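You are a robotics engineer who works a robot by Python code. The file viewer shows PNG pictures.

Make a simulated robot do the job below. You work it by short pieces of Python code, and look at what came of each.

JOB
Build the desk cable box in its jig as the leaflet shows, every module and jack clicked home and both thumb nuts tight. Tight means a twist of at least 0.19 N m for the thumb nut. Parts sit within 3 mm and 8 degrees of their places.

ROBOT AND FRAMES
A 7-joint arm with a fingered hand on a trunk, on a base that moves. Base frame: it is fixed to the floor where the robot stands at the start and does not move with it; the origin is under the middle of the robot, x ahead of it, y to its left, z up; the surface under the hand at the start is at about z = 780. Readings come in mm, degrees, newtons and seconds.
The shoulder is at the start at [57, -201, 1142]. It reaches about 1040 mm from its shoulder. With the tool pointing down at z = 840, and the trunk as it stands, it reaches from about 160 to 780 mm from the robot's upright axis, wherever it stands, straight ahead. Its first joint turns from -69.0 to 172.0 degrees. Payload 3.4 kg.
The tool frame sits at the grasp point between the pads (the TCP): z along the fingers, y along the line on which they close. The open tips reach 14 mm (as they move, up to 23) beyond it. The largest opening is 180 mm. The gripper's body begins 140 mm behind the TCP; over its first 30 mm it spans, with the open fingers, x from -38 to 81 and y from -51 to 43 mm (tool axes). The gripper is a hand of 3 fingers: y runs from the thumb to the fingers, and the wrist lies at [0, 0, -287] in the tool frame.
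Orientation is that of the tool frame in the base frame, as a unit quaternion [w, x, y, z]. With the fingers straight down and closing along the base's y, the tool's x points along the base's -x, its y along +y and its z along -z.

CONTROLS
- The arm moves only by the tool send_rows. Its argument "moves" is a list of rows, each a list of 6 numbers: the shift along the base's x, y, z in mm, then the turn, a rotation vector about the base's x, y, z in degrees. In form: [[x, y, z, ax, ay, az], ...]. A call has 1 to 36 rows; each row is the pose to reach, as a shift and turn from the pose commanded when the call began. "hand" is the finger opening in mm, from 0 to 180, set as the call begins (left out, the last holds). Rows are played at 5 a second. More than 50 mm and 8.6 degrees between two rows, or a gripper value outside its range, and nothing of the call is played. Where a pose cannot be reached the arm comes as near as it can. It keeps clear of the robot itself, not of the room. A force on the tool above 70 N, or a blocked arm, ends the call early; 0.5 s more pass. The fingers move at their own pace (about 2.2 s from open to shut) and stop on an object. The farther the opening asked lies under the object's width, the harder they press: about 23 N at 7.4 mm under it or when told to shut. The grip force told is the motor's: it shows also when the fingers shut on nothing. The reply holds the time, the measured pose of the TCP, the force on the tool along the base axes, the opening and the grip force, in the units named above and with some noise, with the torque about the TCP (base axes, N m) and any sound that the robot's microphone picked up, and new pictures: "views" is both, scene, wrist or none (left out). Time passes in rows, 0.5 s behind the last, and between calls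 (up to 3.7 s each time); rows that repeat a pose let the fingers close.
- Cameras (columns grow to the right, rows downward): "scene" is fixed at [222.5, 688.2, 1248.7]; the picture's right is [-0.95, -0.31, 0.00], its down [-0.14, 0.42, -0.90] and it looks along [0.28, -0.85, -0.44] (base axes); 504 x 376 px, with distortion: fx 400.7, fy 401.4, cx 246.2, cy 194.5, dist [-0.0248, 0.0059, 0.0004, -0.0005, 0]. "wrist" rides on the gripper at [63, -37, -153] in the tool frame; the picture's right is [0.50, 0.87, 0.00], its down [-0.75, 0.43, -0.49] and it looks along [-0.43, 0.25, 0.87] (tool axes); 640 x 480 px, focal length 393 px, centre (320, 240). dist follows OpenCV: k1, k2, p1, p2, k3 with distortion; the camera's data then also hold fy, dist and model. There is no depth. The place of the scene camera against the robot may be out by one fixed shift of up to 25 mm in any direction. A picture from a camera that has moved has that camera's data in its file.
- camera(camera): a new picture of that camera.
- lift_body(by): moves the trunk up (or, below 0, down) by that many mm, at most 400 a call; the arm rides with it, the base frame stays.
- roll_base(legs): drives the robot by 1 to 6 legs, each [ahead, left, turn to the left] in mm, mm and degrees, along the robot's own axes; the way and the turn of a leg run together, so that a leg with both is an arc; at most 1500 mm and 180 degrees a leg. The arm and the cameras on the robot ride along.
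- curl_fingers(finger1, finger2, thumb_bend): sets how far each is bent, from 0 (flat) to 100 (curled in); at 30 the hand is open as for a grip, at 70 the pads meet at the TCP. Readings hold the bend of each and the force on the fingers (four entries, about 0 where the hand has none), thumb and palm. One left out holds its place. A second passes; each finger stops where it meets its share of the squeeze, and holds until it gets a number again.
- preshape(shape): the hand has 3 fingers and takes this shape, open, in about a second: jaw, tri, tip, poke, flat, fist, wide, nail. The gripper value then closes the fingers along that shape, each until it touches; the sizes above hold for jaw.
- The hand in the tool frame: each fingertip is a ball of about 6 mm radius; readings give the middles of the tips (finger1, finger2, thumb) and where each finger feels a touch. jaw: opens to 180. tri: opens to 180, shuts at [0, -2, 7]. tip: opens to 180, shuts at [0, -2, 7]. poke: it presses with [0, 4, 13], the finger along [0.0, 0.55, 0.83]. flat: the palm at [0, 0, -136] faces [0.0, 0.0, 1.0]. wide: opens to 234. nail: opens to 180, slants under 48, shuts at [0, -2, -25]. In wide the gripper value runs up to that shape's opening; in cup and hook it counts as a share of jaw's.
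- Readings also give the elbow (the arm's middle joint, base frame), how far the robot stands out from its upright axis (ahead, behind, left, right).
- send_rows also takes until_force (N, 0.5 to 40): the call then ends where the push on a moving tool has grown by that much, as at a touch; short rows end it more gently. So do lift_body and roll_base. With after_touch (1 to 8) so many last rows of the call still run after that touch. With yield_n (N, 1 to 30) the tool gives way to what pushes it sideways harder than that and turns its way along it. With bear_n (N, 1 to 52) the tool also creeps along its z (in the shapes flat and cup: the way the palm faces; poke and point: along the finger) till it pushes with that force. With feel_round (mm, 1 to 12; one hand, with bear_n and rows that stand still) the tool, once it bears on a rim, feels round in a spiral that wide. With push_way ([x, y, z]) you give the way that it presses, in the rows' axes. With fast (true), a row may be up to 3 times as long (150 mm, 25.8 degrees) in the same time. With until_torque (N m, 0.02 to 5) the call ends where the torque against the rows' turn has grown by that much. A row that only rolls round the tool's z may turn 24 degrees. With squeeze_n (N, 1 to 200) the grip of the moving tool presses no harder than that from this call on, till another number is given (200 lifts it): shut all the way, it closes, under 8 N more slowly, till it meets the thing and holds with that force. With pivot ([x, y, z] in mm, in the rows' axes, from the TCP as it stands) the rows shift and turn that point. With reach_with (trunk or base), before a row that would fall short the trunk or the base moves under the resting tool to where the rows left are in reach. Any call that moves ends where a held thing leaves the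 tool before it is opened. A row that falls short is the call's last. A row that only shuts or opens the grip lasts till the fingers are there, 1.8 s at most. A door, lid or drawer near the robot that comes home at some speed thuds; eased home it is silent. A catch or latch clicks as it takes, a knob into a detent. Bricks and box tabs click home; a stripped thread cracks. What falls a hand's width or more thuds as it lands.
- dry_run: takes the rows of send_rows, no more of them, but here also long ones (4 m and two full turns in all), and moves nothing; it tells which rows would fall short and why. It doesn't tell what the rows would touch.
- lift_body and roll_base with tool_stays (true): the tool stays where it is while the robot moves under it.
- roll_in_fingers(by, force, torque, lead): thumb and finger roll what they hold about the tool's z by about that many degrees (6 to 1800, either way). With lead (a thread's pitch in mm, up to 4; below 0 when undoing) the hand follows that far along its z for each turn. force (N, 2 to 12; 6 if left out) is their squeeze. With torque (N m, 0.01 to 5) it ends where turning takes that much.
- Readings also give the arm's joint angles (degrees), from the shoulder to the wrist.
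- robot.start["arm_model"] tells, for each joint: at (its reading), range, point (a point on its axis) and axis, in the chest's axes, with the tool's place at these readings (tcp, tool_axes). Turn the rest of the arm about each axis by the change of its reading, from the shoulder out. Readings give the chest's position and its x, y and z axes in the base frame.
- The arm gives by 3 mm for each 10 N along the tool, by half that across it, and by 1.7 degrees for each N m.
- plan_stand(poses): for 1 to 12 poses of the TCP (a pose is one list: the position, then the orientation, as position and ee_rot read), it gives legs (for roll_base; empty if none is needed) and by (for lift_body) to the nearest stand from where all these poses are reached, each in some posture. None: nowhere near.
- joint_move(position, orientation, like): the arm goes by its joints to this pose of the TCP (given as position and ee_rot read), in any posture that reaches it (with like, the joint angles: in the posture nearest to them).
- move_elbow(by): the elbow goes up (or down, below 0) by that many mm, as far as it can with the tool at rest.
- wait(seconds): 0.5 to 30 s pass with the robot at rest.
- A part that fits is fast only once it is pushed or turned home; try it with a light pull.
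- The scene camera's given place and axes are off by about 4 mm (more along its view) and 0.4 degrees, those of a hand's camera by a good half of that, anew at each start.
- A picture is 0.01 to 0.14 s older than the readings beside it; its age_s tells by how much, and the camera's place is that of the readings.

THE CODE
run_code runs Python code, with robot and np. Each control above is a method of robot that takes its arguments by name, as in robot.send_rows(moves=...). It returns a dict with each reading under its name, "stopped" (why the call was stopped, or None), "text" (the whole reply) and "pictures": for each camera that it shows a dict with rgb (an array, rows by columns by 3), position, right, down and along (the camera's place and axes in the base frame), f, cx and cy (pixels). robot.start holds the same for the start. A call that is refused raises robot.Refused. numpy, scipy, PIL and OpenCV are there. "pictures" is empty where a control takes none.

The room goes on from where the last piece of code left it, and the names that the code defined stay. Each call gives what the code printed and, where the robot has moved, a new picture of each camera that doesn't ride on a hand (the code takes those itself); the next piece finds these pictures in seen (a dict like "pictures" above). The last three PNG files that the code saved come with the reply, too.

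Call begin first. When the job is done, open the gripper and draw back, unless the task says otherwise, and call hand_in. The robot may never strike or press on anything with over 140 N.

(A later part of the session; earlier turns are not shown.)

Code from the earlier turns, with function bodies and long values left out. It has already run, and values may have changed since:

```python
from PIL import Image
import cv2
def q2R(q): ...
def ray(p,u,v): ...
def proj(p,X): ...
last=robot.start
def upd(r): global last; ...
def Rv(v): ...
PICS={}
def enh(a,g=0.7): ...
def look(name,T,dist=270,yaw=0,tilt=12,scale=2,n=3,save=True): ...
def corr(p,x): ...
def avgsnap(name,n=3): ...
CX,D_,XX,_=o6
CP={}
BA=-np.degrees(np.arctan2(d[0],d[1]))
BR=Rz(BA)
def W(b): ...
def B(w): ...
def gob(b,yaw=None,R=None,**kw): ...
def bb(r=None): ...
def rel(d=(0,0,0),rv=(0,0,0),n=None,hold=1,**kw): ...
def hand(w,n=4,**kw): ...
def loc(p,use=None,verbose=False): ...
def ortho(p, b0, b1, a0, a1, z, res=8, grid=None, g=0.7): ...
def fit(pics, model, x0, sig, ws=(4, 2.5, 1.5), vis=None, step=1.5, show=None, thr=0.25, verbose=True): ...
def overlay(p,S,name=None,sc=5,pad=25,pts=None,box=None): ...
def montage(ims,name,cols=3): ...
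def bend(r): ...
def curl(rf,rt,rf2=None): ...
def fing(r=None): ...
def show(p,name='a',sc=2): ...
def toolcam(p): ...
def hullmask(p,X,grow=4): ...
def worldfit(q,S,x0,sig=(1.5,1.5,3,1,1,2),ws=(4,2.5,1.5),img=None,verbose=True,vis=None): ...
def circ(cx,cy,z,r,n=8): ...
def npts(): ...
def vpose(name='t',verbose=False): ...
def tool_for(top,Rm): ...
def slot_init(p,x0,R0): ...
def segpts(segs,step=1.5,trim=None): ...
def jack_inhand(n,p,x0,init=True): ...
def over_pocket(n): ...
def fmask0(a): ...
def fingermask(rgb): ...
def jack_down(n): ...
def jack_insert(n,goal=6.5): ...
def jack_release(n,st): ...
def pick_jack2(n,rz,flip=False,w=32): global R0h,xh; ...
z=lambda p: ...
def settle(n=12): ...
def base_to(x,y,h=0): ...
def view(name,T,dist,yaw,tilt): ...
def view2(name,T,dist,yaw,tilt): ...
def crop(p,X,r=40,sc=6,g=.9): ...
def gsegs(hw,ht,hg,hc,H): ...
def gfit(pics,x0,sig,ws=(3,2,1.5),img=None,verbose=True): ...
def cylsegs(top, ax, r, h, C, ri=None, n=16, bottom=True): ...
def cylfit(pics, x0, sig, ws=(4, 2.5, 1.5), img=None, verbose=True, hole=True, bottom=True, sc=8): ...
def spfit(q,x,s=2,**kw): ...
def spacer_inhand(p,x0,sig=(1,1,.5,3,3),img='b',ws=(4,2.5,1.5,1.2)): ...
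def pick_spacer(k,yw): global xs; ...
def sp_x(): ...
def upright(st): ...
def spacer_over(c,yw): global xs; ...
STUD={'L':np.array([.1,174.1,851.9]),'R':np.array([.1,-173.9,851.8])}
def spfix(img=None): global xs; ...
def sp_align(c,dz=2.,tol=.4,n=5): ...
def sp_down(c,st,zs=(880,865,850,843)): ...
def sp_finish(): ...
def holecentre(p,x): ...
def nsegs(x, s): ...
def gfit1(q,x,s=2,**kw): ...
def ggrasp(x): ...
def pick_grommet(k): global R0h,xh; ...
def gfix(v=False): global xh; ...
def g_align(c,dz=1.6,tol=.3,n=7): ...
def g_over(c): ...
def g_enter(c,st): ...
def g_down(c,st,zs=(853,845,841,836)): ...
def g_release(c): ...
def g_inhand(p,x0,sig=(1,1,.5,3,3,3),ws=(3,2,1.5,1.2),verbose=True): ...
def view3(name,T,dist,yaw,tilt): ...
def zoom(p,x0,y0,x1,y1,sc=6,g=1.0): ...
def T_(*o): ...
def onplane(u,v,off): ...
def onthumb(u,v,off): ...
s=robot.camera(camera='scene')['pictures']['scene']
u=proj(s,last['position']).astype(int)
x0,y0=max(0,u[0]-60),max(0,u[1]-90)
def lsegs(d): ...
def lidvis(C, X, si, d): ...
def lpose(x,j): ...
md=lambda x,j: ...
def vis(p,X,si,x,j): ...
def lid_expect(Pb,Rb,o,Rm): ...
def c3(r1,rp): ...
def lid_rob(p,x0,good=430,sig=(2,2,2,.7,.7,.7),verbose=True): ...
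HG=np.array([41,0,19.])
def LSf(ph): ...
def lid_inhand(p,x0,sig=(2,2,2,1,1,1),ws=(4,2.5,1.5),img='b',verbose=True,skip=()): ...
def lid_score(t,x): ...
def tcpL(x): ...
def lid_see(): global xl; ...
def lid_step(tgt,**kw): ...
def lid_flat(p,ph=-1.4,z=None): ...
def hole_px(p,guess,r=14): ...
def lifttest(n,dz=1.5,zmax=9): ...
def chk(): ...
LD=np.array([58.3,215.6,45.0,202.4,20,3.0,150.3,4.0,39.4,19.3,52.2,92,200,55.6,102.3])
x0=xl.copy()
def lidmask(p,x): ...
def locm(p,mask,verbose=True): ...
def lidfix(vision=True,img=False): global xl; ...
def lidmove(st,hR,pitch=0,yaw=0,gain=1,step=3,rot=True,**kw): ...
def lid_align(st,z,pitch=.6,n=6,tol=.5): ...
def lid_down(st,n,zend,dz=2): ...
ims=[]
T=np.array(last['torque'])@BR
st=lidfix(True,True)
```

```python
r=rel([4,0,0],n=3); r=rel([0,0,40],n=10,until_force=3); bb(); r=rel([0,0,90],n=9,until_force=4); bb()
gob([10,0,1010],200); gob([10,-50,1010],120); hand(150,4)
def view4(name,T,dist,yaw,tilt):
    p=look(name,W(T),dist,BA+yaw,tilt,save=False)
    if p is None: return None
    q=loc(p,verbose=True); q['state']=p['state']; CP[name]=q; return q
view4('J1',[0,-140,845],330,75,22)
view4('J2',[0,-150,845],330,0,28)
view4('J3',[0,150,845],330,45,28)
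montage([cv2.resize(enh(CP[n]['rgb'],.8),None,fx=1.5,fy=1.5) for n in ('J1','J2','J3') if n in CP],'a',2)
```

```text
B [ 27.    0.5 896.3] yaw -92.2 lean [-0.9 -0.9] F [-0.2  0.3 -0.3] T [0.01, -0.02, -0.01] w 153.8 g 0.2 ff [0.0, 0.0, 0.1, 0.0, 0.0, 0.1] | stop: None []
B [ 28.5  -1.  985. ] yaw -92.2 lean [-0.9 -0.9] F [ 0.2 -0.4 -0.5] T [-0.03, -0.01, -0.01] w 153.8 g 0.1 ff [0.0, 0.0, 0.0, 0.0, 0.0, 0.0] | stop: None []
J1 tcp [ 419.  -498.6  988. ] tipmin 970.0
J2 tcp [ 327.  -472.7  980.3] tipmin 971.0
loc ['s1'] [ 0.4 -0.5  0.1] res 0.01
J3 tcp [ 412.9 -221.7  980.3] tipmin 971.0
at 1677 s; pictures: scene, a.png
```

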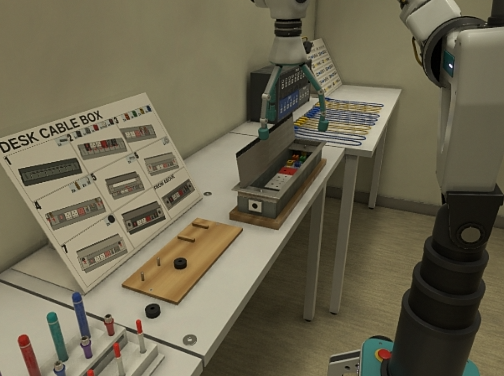

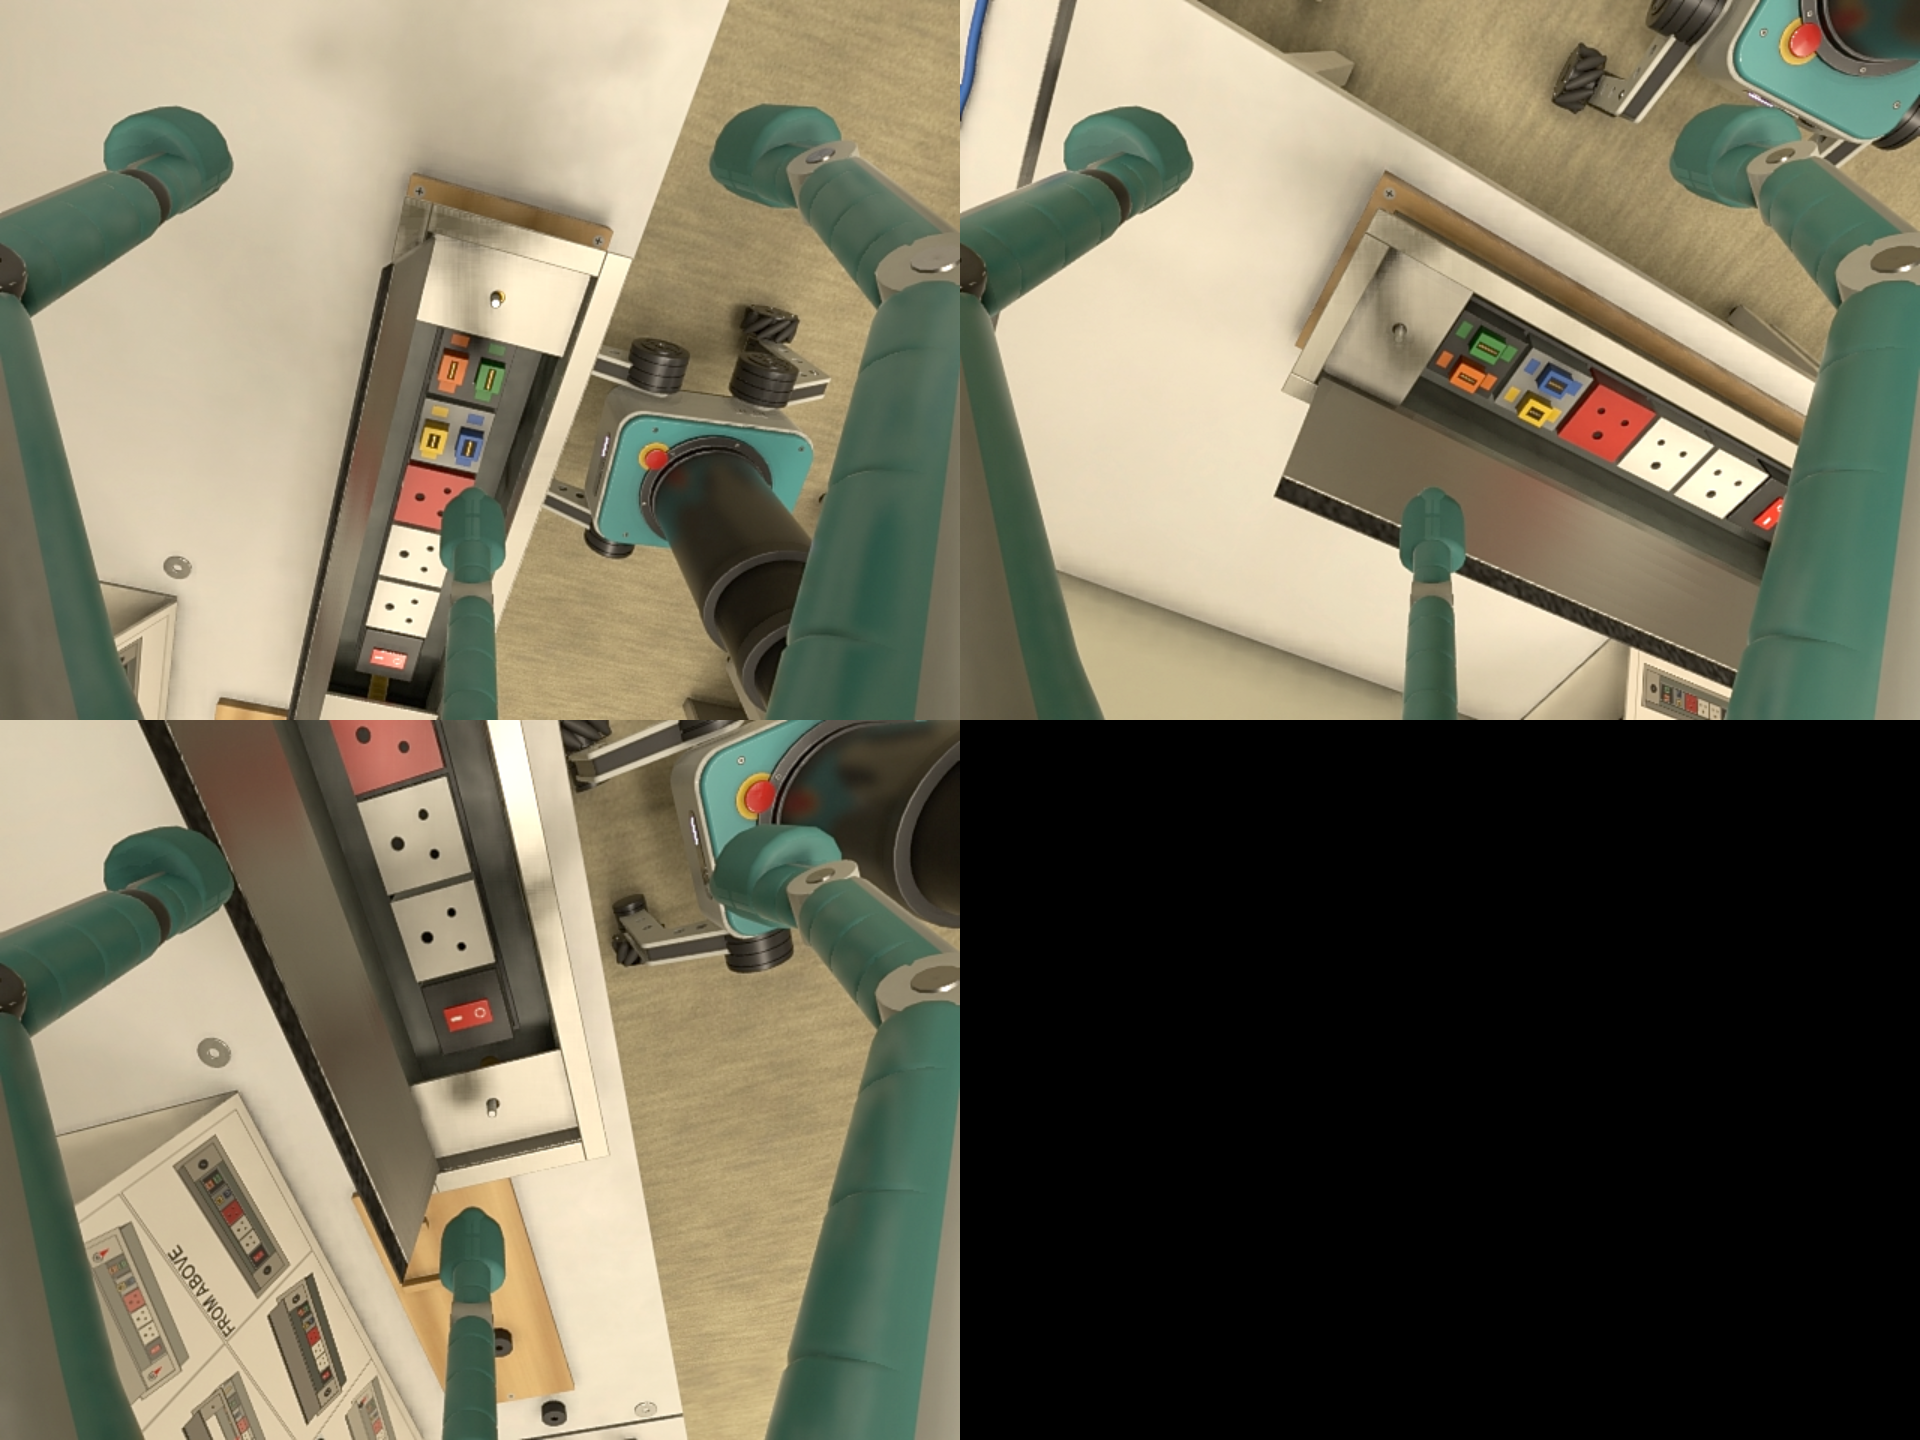

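```python
def lidmask_w(q,o,Rm,grow=3):
    m=np.zeros((480,640),bool)
    def hull(prof,y0,y1):
        X=W(np.array([[a,y,b] for a,b in prof for y in (y0,y1)],float)@Rm.T+o); return hullmask(q,X,grow)
    ys=np.linspace(-216,216,13)
    for y0,y1 in zip(ys[:-1],ys[1:]):
        m|=hull([(-58.5,20),(-58.5,17),(-47.5,0),(-45,0),(-45,20)],y0,y1)
        m|=hull([(58.5,20),(58.5,17),(47.5,0),(45,0),(39,19)],y0,y1)
        m|=hull([(39,19),(42,19),(48,103),(57,103)],y0,y1)
    for s in (1,-1):
        m|=hull([(-47,0),(47,0),(-47,3),(47,3)],s*205,s*150); m|=hull([(-58,20),(58,20),(-47,0),(47,0)],s*216,s*202)
    return m
LIDO=np.array([-.5,0,839.3]); LIDR=np.eye(3)
for n in ('J1','J2','J3'):
    q=locm(PICS[n],lidmask_w(corr(PICS[n],CX),LIDO,LIDR)); q['mask']=fingermask(q['rgb']); q['state']=PICS[n]['state']; CP[n]=q
pp=[CP[n] for n in ('J1','J2','J3')]
LS2=lsegs(LD)
def LSg(ph):
    S=LS2.copy(); S[10:15]=(S[10:15]-HG)@Rv([0,ph,0]).T+HG; return S
md=lambda x,j:W(LSg(x[6])@Rv(x[3:6]).T+x[:3])
vis=lambda p,X,si,x,j: lidvis((B(p['position'])-x[:3])@Rv(x[3:6]),(B(X)-x[:3])@Rv(x[3:6]),si,LD)&(si<15)
x=fit(pp,md,np.r_[LIDO,0,0,0,-1.5],[1,1,1,.5,.5,.5,2],ws=(3,2,1.5),vis=vis,step=3,thr=.2); LIDX=x
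montage([overlay(pp[j],md(x,j)[:15],None,sc=2,box=(150,80,560,480),pts=fit.data[j][2]) for j in range(3)],'a',2)
gob([-60,250,1000],143)
r=upd(robot.preshape(shape='nail')); fing(); print(r['gripper_width'])
for w in (45,32,20):
    hand(w,5); fing(); PICS['n%d'%w]=avgsnap('t')
show(PICS['n20'],'b')
s=robot.camera(camera='scene')['pictures']['scene']; u=proj(s,last['position']).astype(int); x0,y0=max(0,u[0]-60),max(0,u[1]-100)
Image.fromarray(cv2.resize(s['rgb'][y0:y0+120,x0:x0+120],None,fx=7,fy=7,interpolation=cv2.INTER_CUBIC)).save('c.png')
```

```text
loc inliers 681 724 shift [ 1.4  0.5 -0.7]
loc inliers 817 831 shift [ 1.3 -0.3 -0.8]
loc inliers 338 339 shift [ 1.6 -1.2 -1. ]
fit [-1.07, -0.86, 838.7, -0.12, -0.18, -0.05, -0.92] n 1611 med 0.26 sd [0.02, 0.02, 0.03, 0.01, 0.04, 0.01, 0.04]
time_s: 1678.8
position: [400.9, -117.0, 994.0]
ee_rot: [0.003, 0.718, -0.696, 0.007]
force: [0.2, -0.4, -0.1]
torque: [0.01, -0.01, 0.01]
gripper_width: 150.2
grasp_force: 0.1
shape: jaw
bend: [37.0, 37.0, 37.0]
finger forces: [0.1, 0.0, 0.1, 0.0, 0.0, 0.1]
fingertips: [[70.9, 41.8, 7.6], [-71.3, 40.0, 6.9], [0.1, -81.0, 7.8]]
joint angles: [-63.9, 147.2, 88.0, 115.8, -71.8, 91.6, 81.1]
elbow: [388.2, -467.0, 1267.2]
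out of reach, approached as far as the arm can: row 8 (row 8: joint 1, 2 at its end (1 is at the shoulder); short by 5.0 mm and 2.0 degrees)
joints allow a turn about the tool's z of: [90.0, -250.0]
trunk travel left (down, up): [-264.0, 278.0]
robot x, y, heading: [16.9, -83.0, 0.2]
stands out: [493.0, 278.0, 249.0, 453.0]
chest position: [50.2, -87.8, 1154.9]
chest axes: [[0.9937, 0.0032, -0.1121], [-0.0029, 1.0, 0.0035], [0.1121, -0.0032, 0.9937]]
Traceback (most recent call last):
  File "code188", line 24, in <module>
    gob([-60,250,1000],143)
    ~~~^^^^^^^^^^^^^^^^^^^^
  File "code31", line 6, in gob
    return goto(W(b),R,**kw)
  File "code85", line 13, in goto
    if e>tol or er>3: print(r['text']); raise Exception('fell short %.1f mm %.1f deg'%(e,er))
                                        ^^^^^^^^^^^^^^^^^^^^^^^^^^^^^^^^^^^^^^^^^^^^^^^^^^^^^
Exception: fell short 83.0 mm 44.4 deg
at 1679 s; pictures: scene, a.png
```

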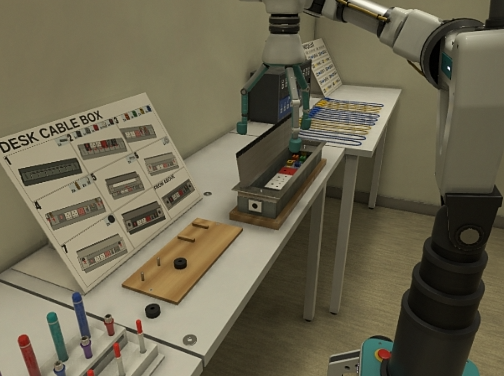

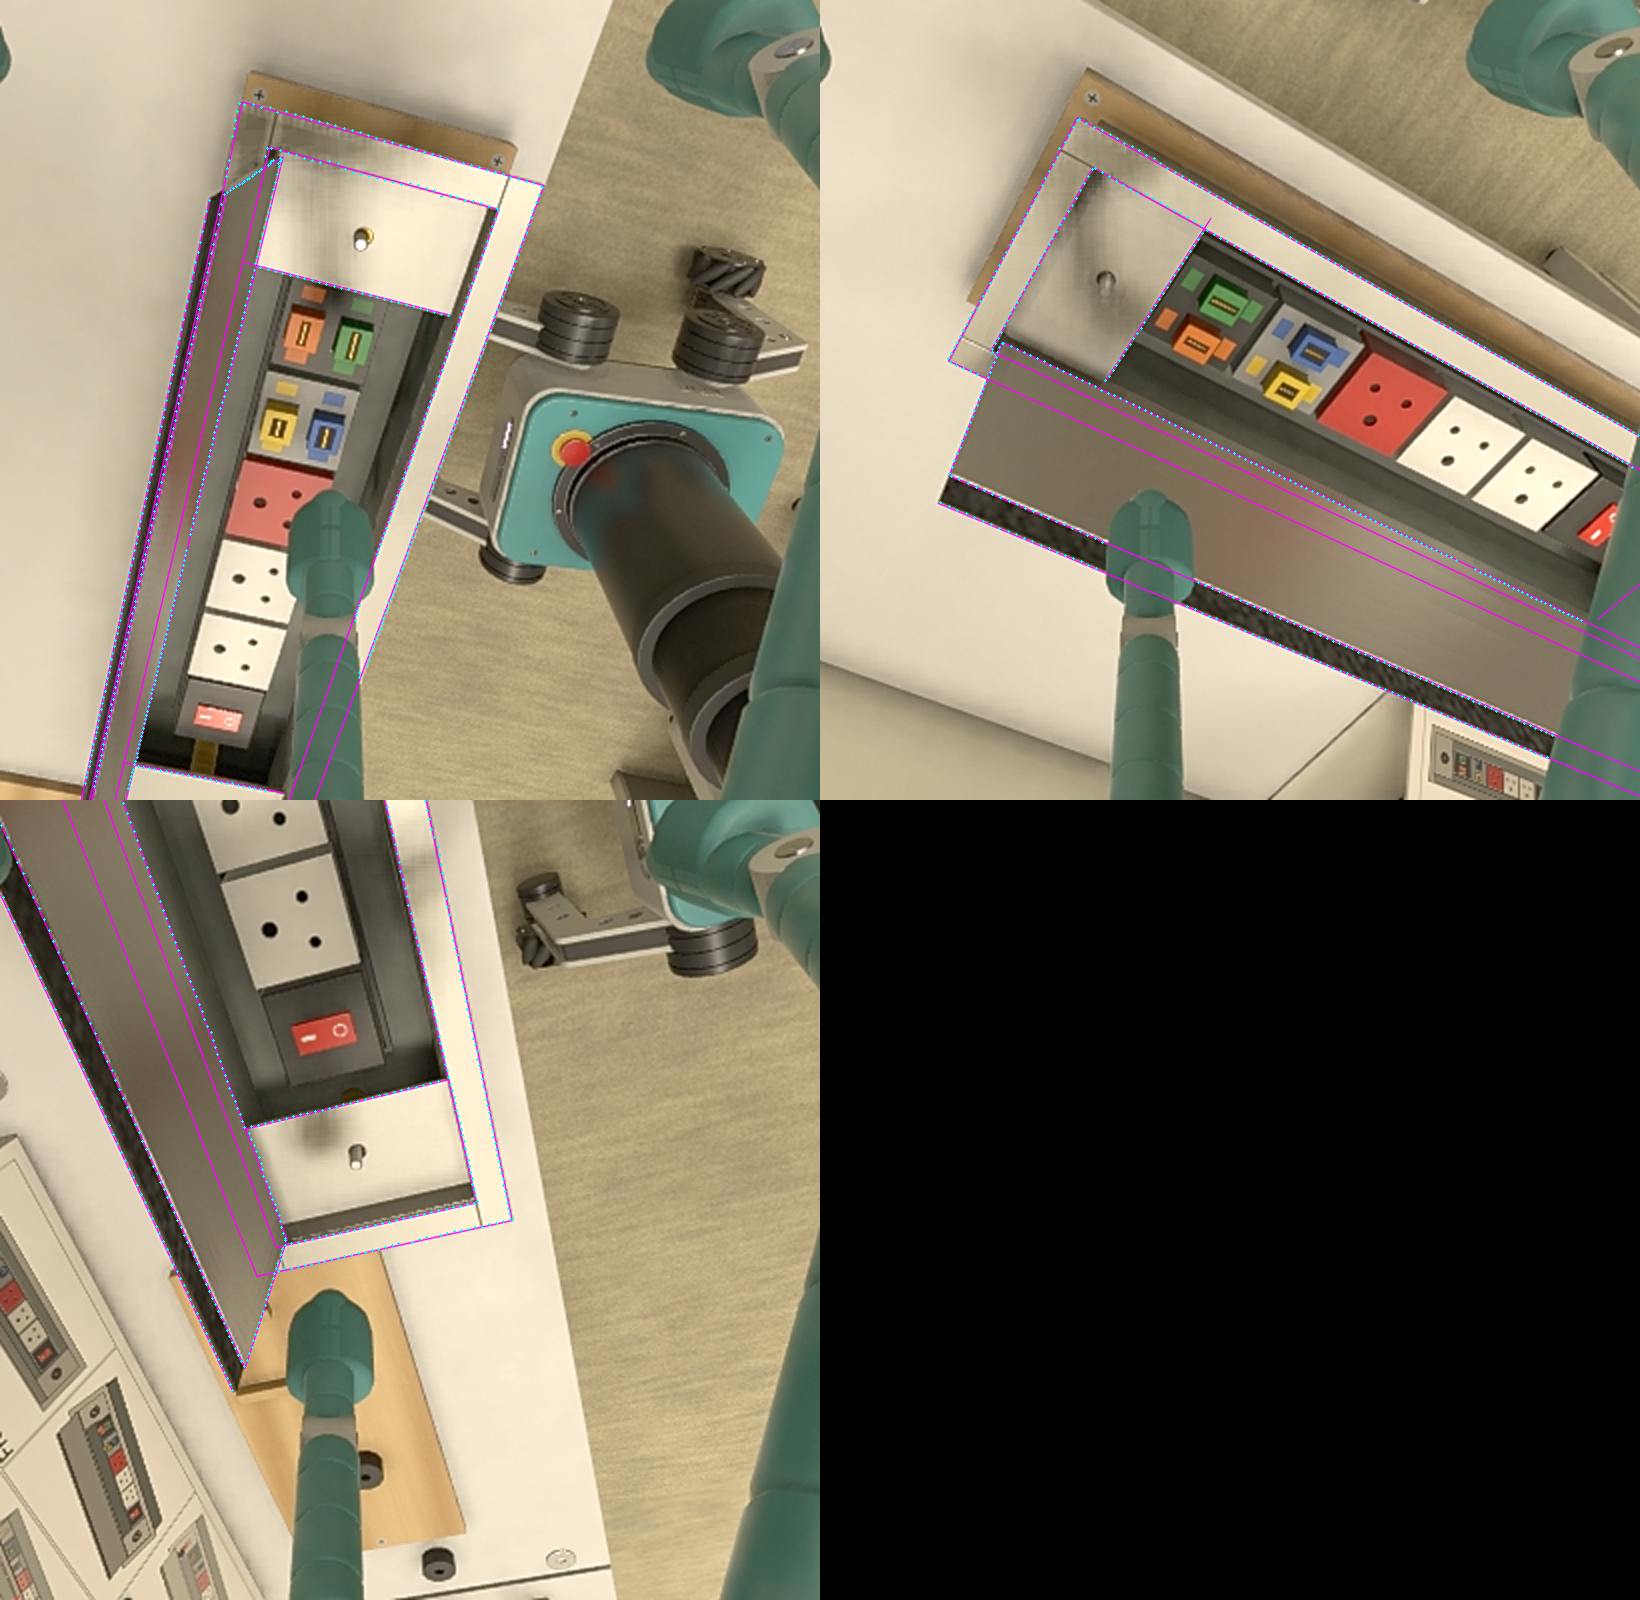

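```python
hand(60,4); gob([-10,20,1010],100)
base_to(15,215)
gob([-20,330,1000],143)
r=upd(robot.preshape(shape='nail')); fing(); print(r['gripper_width'])
for w in (45,32,20):
    hand(w,5); fing(); print(last['gripper_width']); PICS['n%d'%w]=avgsnap('t')
show(PICS['n20'],'b')
s=robot.camera(camera='scene')['pictures']['scene']; u=proj(s,last['position']).astype(int); x0,y0=max(0,u[0]-70),max(0,u[1]-125); PICS['sn20']=s; s['state']=last
Image.fromarray(cv2.resize(s['rgb'][y0:y0+140,x0:x0+140],None,fx=7,fy=7,interpolation=cv2.INTER_CUBIC)).save('c.png'); print(x0,y0)
```

```text
base [15.3, 211.4, 0.0] None [ -50.   314.4 1013.9] 3
  tips [[81.9, 48.6, 7.8], [-83.7, 48.7, 7.5], [-0.6, -96.2, 6.7]] touch None ff [0.0, 0.0, 0.1, 0.1, 0.1, 0.0] g 0.1
179.8
  tips [[25.0, 15.2, -24.0], [-25.0, 14.9, -24.9], [-0.3, -28.9, -24.0]] touch None ff [0.0, 0.0, 0.0, 0.1, 0.0, 0.1] g 0.0
44.5
  tips [[19.0, 11.2, -25.6], [-18.5, 11.2, -25.0], [-0.4, -21.7, -25.3]] touch None ff [0.0, 0.0, 0.0, 0.0, 0.0, 0.0] g 0.1
31.9
  tips [[13.8, 7.8, -25.3], [-13.4, 7.4, -25.1], [0.4, -15.9, -24.9]] touch None ff [0.0, 0.1, 0.0, 0.1, 0.1, 0.1] g 0.0
20.1
170 25
at 1706 s; pictures: scene, b.png, c.png
```

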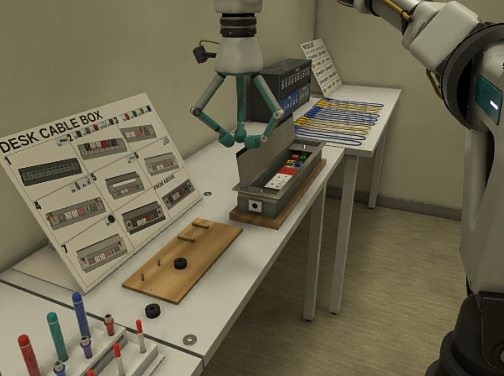

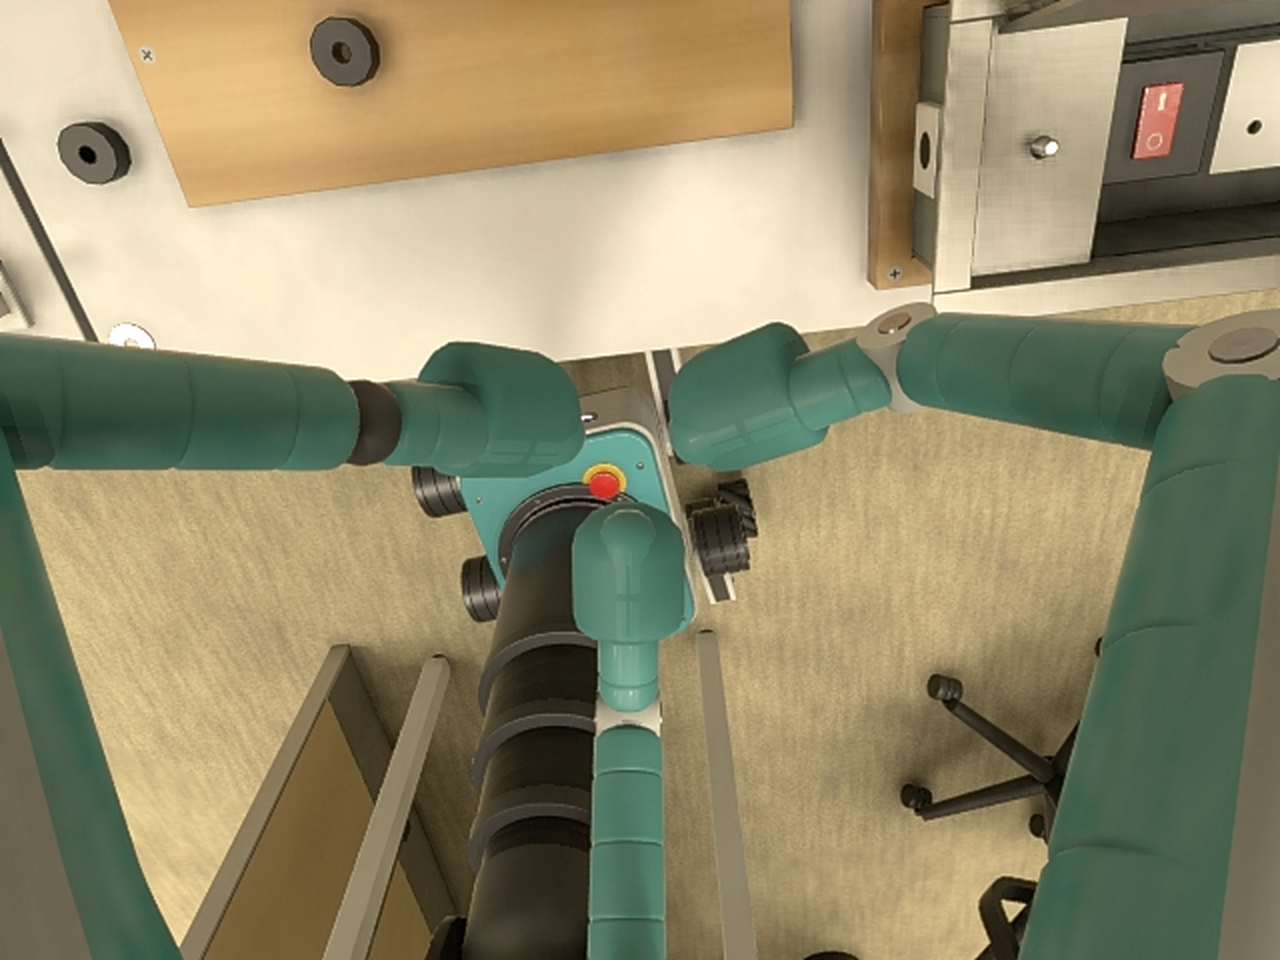

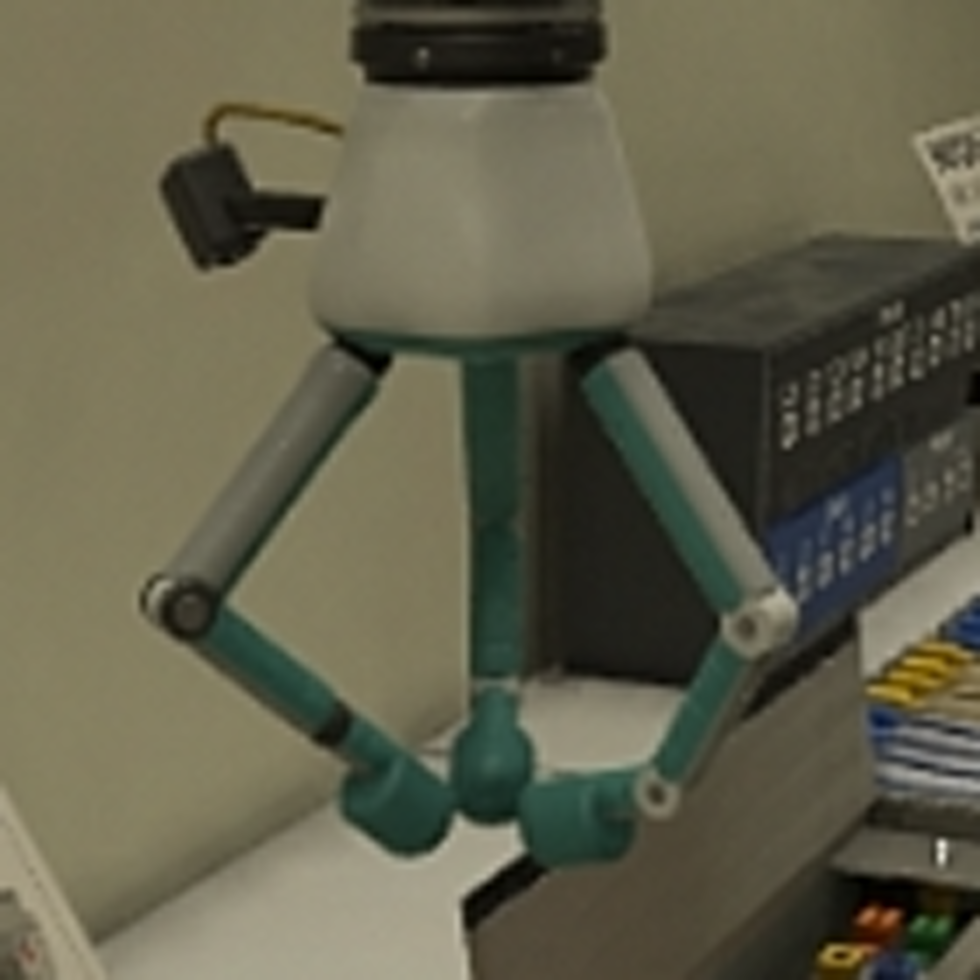

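```python
s=PICS['sn20']; P=np.array(s['state']['position']); R=q2R(s['state']['ee_rot'])
print('tips proj',((proj(s,P+np.array(s['state']['fingertips'])@R.T)-[170,25])*7).round(),'palm',((proj(s,P+R@[0,0,-136])-[170,25])*7).round())
def sc_plane(u,v,az,du=0,dv=0):
    o,d=ray(s,170+(u+du)/7,25+(v+dv)/7); o=R.T@(o-P); d=R.T@d; e=np.array([np.cos(np.radians(az)),np.sin(np.radians(az)),0]); n=np.array([e[1],-e[0],0])
    X=o+d*(-(o@n)/(d@n)); return np.round([X@e,X[2]],1)
print('thumb',sc_plane(335,725,-90),sc_plane(178,600,-90),sc_plane(360,352,-90),'f2',sc_plane(660,790,150),sc_plane(762,618,150),sc_plane(605,358,150))
t=toolcam(PICS['n20'])
for off in (6,8): print('f1',onplane(893/2,322/2,off),onplane(1243/2,345/2,off+3),'thumb',onthumb(375/2,420/2,0))
for w,(h,k) in {'n32':(None,None)}.items(): pass
montage([enh(PICS[n]['rgb'],.8) for n in ('n45','n32')],'a',2)
# washer and nut sizes
q=CP['G7']; q2=CP['G5']
montage([ortho(q,160,195,103,138,782.5,res=14,grid=5,g=1),ortho(q2,160,195,103,138,782.5,res=14,grid=5,g=1),ortho(CP['F1'],-68,-33,567,602,782.5,res=14,grid=5,g=1)],'b',3)
```

```text
tips proj [[497. 768.]
 [546. 798.]
 [439. 797.]] palm [492. 341.]
thumb [ 44.2 -47.9] [ 83.3 -83.7] [  34.6 -136.3] f2 [ 48.2 -32.6] [ 74.8 -79.2] [  31.4 -134.9]
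f1 [ 53.9 -34.1] [ 76.7 -83.8] thumb [ 43.5 -49.1]
f1 [ 53.3 -38.6] [ 75.3 -86.6] thumb [ 43.5 -49.1]
at 1706 s; pictures: a.png, b.png
```

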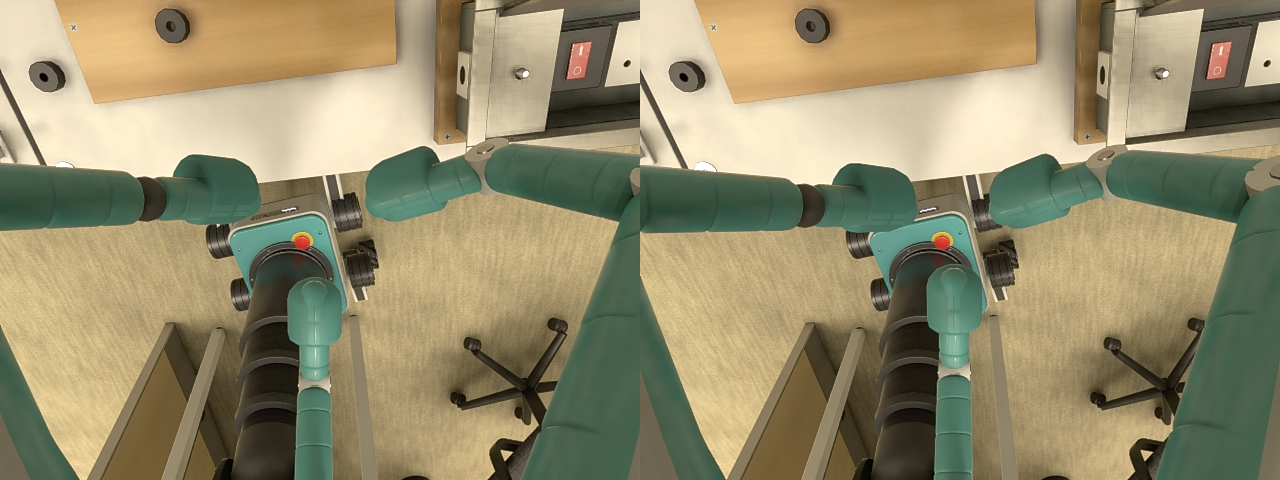

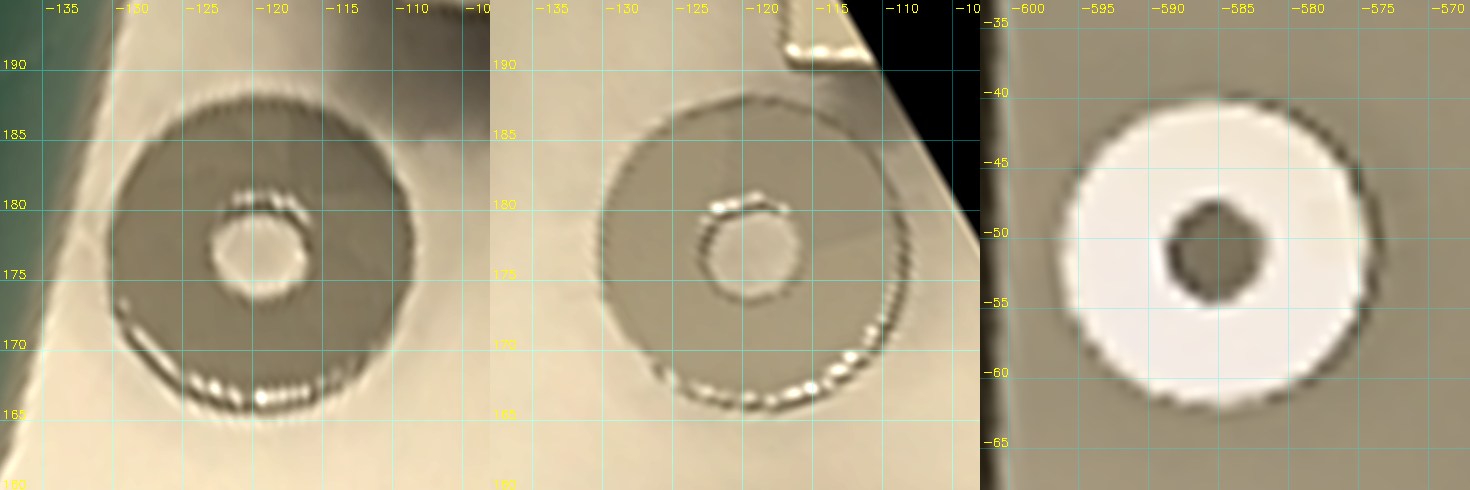

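```python
hand(32,4); gob([100,330,1000],80)
base_to(15,-40)
print(B(last['position']))
gob([165,100,985],80); gob([177.2,119.7,900],80); gob([177.2,119.7,800],80,step=20); bb(); print(last['joint angles'])
def wfit(q,x,s=2,z=782.6,img='c',ws=(6,4,2,1.5),verbose=True):
    S=np.concatenate([circ(0,0,0,10.9,24),circ(0,0,0,3.65,12)])
    return worldfit(q,S,[x[0],x[1],z,0,0,0],sig=(s,s,.02,.01,.01,.01),ws=ws,img=img,verbose=verbose)[:2]
q,Pb,Rb=vpose(); x=wfit(q,[177.2,119.7]); print(Pb,npts()); show(q)
```

```text
base [10.8, -36.9, -0.1] None [ 129.6   80.8 1003.9] 2
[ 129.6   80.8 1003.9]
B [175.4 119.9 802.9] yaw 80.0 lean [ 0.2 -0.1] F [-0.4 -0.1 -0.2] T [0.0, -0.02, -0.02] w 31.8 g 0.0 ff [0.1, 0.0, 0.0, 0.0, 0.0, 0.0] | stop: None []
[-65.4, 146.8, 50.5, 84.8, -70.7, 63.4, 58.5]
fit [176.51, 120.42, 782.6, -0.0, -0.0, -0.0] n 70 med 0.22 sd [0.04, 0.04, 0.02, 0.01, 0.01, 0.01]
[176.6 120.  802.4] 70
at 1724 s; pictures: scene, c.png, a.png
```

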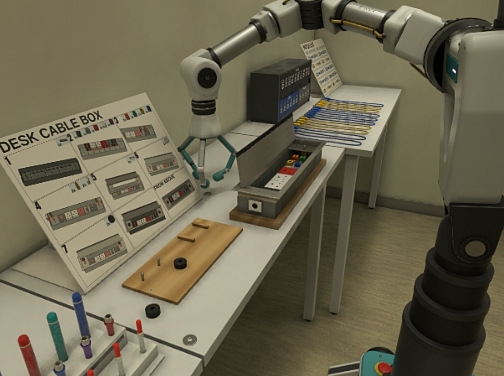

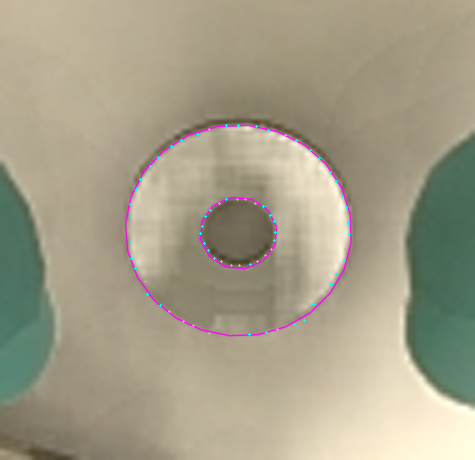

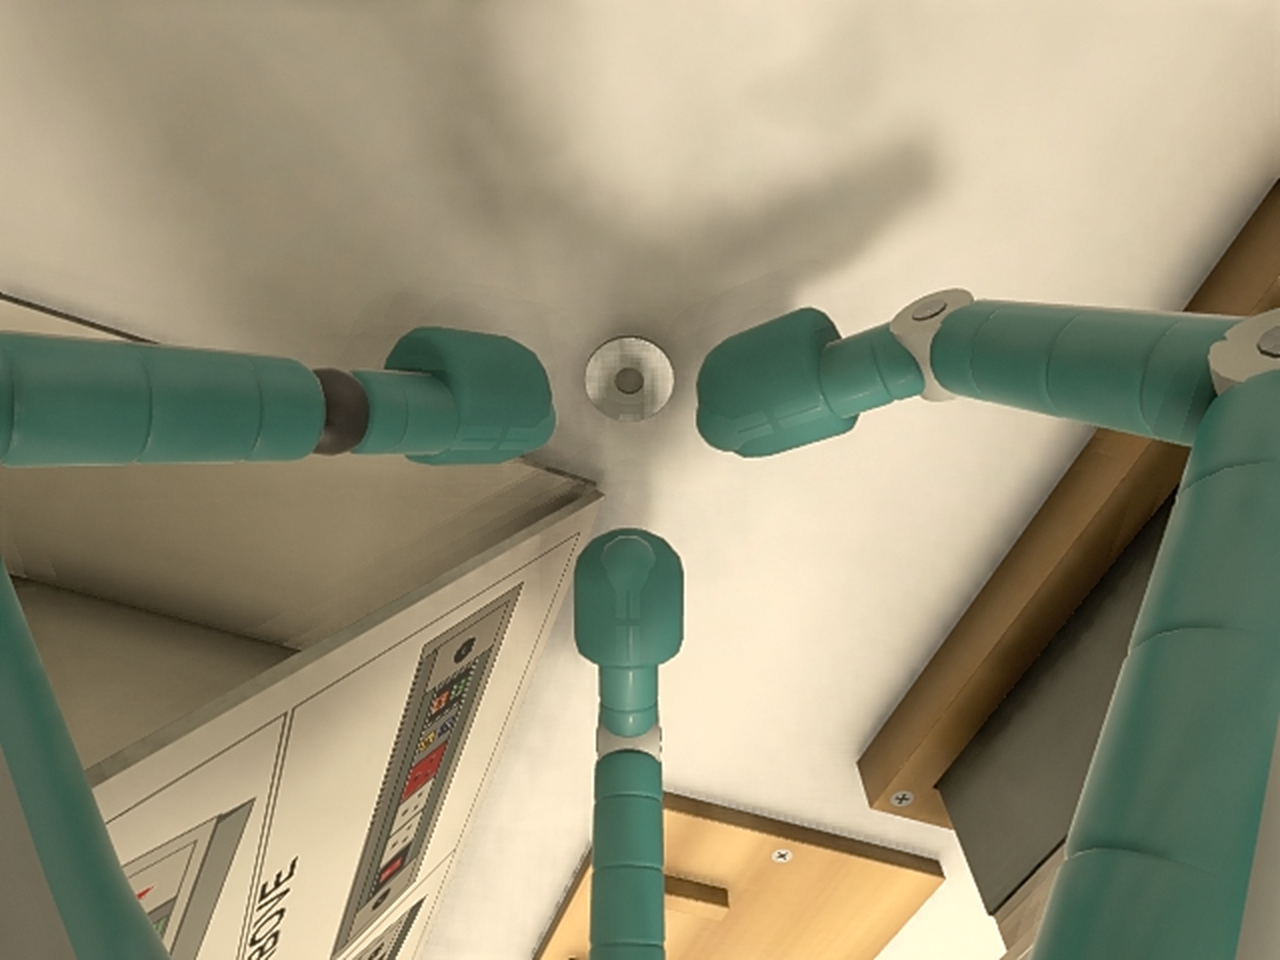

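```python
import inspect
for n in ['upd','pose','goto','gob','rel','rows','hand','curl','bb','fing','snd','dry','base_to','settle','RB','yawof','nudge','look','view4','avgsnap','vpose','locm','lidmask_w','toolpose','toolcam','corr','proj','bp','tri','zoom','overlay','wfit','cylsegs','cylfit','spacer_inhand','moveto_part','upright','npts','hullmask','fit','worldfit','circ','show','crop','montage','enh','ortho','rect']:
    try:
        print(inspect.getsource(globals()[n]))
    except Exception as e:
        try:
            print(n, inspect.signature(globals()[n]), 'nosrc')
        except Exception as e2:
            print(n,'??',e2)
```

```text
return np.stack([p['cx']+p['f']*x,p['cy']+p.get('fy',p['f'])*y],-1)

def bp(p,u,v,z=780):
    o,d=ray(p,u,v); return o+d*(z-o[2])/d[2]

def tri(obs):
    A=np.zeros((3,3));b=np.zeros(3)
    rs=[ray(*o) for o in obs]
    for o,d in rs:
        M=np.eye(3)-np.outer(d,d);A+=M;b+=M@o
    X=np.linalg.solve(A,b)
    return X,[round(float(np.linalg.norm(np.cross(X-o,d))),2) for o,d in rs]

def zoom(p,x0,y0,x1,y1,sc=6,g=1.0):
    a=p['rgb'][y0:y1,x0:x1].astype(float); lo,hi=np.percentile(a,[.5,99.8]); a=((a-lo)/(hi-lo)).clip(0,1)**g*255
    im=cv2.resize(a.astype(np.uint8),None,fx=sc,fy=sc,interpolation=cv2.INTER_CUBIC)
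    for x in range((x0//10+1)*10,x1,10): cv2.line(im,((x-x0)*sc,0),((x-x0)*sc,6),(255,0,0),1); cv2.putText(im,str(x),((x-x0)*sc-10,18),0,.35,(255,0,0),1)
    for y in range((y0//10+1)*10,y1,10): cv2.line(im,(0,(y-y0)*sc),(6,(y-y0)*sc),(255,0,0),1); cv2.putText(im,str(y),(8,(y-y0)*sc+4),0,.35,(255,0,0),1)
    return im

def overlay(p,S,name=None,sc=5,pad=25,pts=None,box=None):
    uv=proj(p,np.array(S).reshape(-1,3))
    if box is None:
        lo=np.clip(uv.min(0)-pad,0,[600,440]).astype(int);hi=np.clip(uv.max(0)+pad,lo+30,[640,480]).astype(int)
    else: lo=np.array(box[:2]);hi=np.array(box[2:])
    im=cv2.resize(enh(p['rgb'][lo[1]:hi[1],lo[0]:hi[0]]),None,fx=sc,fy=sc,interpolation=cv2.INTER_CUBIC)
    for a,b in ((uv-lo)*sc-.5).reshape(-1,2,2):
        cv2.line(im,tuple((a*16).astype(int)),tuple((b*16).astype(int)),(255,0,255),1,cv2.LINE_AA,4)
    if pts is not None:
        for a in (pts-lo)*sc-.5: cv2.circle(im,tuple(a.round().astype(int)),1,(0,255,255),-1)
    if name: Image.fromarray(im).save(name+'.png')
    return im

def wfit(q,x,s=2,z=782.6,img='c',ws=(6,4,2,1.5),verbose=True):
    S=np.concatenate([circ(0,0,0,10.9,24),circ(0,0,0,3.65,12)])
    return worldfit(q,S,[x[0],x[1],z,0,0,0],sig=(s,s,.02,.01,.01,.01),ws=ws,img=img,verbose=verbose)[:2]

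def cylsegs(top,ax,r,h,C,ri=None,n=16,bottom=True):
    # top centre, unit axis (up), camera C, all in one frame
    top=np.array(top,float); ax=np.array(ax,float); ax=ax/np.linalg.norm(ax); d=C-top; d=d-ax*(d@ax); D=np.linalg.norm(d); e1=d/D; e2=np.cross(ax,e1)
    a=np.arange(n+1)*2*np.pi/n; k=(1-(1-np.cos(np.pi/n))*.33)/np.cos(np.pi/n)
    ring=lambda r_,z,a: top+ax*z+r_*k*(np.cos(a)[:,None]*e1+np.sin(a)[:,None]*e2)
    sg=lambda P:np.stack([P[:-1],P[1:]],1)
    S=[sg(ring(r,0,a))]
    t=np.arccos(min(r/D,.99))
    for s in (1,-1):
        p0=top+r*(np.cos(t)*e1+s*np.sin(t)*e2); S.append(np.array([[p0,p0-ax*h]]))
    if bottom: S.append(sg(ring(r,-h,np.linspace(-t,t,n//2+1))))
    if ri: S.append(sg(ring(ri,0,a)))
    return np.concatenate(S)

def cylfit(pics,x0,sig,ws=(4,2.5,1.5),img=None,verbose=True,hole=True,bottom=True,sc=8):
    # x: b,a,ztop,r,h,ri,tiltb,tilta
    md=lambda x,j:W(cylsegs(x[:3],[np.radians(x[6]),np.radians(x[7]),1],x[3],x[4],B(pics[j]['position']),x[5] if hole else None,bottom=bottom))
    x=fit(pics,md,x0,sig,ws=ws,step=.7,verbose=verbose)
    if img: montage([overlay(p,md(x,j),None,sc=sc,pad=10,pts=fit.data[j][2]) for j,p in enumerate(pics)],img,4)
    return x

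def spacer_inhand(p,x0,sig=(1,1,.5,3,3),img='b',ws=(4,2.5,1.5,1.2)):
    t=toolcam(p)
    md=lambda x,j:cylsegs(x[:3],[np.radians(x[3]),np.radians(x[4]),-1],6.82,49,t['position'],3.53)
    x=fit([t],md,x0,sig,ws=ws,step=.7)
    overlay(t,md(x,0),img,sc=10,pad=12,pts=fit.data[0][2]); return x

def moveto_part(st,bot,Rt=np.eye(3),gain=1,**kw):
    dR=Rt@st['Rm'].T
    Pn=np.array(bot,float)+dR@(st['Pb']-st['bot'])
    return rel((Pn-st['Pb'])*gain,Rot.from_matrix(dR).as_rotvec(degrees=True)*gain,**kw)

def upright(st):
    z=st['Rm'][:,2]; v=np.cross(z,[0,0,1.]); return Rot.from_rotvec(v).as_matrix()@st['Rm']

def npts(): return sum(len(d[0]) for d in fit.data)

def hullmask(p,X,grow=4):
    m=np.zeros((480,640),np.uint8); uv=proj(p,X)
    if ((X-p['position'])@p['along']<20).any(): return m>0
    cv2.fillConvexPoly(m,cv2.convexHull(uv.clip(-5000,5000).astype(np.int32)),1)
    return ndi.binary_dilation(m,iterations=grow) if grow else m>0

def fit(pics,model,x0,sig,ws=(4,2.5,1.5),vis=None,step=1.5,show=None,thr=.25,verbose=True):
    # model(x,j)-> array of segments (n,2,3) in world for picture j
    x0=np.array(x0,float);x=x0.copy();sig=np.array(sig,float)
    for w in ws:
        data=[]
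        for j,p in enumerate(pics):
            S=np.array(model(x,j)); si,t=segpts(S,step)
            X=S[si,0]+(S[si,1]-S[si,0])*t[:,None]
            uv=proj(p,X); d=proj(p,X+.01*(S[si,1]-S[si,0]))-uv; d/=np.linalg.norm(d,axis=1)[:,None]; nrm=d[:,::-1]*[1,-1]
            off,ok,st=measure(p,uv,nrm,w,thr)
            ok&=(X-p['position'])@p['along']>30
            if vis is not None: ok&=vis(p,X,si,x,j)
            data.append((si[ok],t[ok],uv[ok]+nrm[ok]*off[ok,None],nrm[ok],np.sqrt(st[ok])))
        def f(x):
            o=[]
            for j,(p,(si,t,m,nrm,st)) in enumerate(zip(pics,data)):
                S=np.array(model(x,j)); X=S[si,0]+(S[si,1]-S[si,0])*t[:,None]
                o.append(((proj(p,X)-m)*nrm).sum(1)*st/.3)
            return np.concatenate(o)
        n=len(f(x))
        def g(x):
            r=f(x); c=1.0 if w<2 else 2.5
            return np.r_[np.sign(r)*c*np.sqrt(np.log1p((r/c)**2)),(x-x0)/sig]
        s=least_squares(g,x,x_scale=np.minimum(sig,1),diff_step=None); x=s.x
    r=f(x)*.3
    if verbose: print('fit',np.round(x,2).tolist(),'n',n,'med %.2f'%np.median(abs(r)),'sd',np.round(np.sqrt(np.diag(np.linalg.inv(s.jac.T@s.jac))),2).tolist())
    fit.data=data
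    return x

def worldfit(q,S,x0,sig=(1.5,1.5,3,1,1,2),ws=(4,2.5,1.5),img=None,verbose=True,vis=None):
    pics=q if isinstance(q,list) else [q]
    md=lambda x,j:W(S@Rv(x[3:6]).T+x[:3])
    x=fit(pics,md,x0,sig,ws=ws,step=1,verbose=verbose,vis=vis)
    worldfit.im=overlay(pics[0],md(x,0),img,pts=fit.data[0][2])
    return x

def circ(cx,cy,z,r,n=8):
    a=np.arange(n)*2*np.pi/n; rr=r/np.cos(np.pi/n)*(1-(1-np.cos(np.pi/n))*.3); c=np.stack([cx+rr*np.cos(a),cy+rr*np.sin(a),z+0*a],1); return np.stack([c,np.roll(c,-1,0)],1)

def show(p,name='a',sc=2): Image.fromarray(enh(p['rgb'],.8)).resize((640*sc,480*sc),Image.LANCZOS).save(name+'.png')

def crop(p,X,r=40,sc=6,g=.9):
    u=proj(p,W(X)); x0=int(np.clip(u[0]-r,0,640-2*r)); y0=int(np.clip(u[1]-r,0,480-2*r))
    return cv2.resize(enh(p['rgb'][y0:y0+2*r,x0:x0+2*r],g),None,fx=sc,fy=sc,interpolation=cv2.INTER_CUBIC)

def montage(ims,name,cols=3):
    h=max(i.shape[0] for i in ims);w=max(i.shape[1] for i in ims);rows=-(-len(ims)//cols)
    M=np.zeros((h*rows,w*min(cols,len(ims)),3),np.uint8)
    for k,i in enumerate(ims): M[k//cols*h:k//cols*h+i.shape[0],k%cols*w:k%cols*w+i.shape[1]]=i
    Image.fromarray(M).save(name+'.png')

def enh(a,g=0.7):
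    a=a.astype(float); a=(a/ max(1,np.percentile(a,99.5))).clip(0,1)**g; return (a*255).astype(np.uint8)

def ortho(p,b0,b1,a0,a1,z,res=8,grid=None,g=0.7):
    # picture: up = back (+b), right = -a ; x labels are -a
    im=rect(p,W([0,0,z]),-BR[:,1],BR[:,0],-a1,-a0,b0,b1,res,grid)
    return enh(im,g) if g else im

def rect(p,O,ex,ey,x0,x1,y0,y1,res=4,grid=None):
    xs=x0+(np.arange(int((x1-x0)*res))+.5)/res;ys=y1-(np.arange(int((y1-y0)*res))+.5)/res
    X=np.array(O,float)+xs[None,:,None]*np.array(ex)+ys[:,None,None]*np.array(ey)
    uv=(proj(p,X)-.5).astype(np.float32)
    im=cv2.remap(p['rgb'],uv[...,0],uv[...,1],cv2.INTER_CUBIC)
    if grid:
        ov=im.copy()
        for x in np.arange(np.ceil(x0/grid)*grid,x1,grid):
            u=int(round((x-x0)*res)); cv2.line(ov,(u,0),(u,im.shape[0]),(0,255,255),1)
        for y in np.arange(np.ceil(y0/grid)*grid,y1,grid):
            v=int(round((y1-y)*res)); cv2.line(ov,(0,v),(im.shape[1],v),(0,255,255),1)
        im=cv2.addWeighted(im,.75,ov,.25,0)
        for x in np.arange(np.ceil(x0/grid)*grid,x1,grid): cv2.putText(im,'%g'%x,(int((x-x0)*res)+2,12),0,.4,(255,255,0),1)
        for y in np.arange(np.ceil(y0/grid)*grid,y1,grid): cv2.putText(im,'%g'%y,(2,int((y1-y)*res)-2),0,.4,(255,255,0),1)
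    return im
at 1724 s; pictures: none, as the robot has not moved
```

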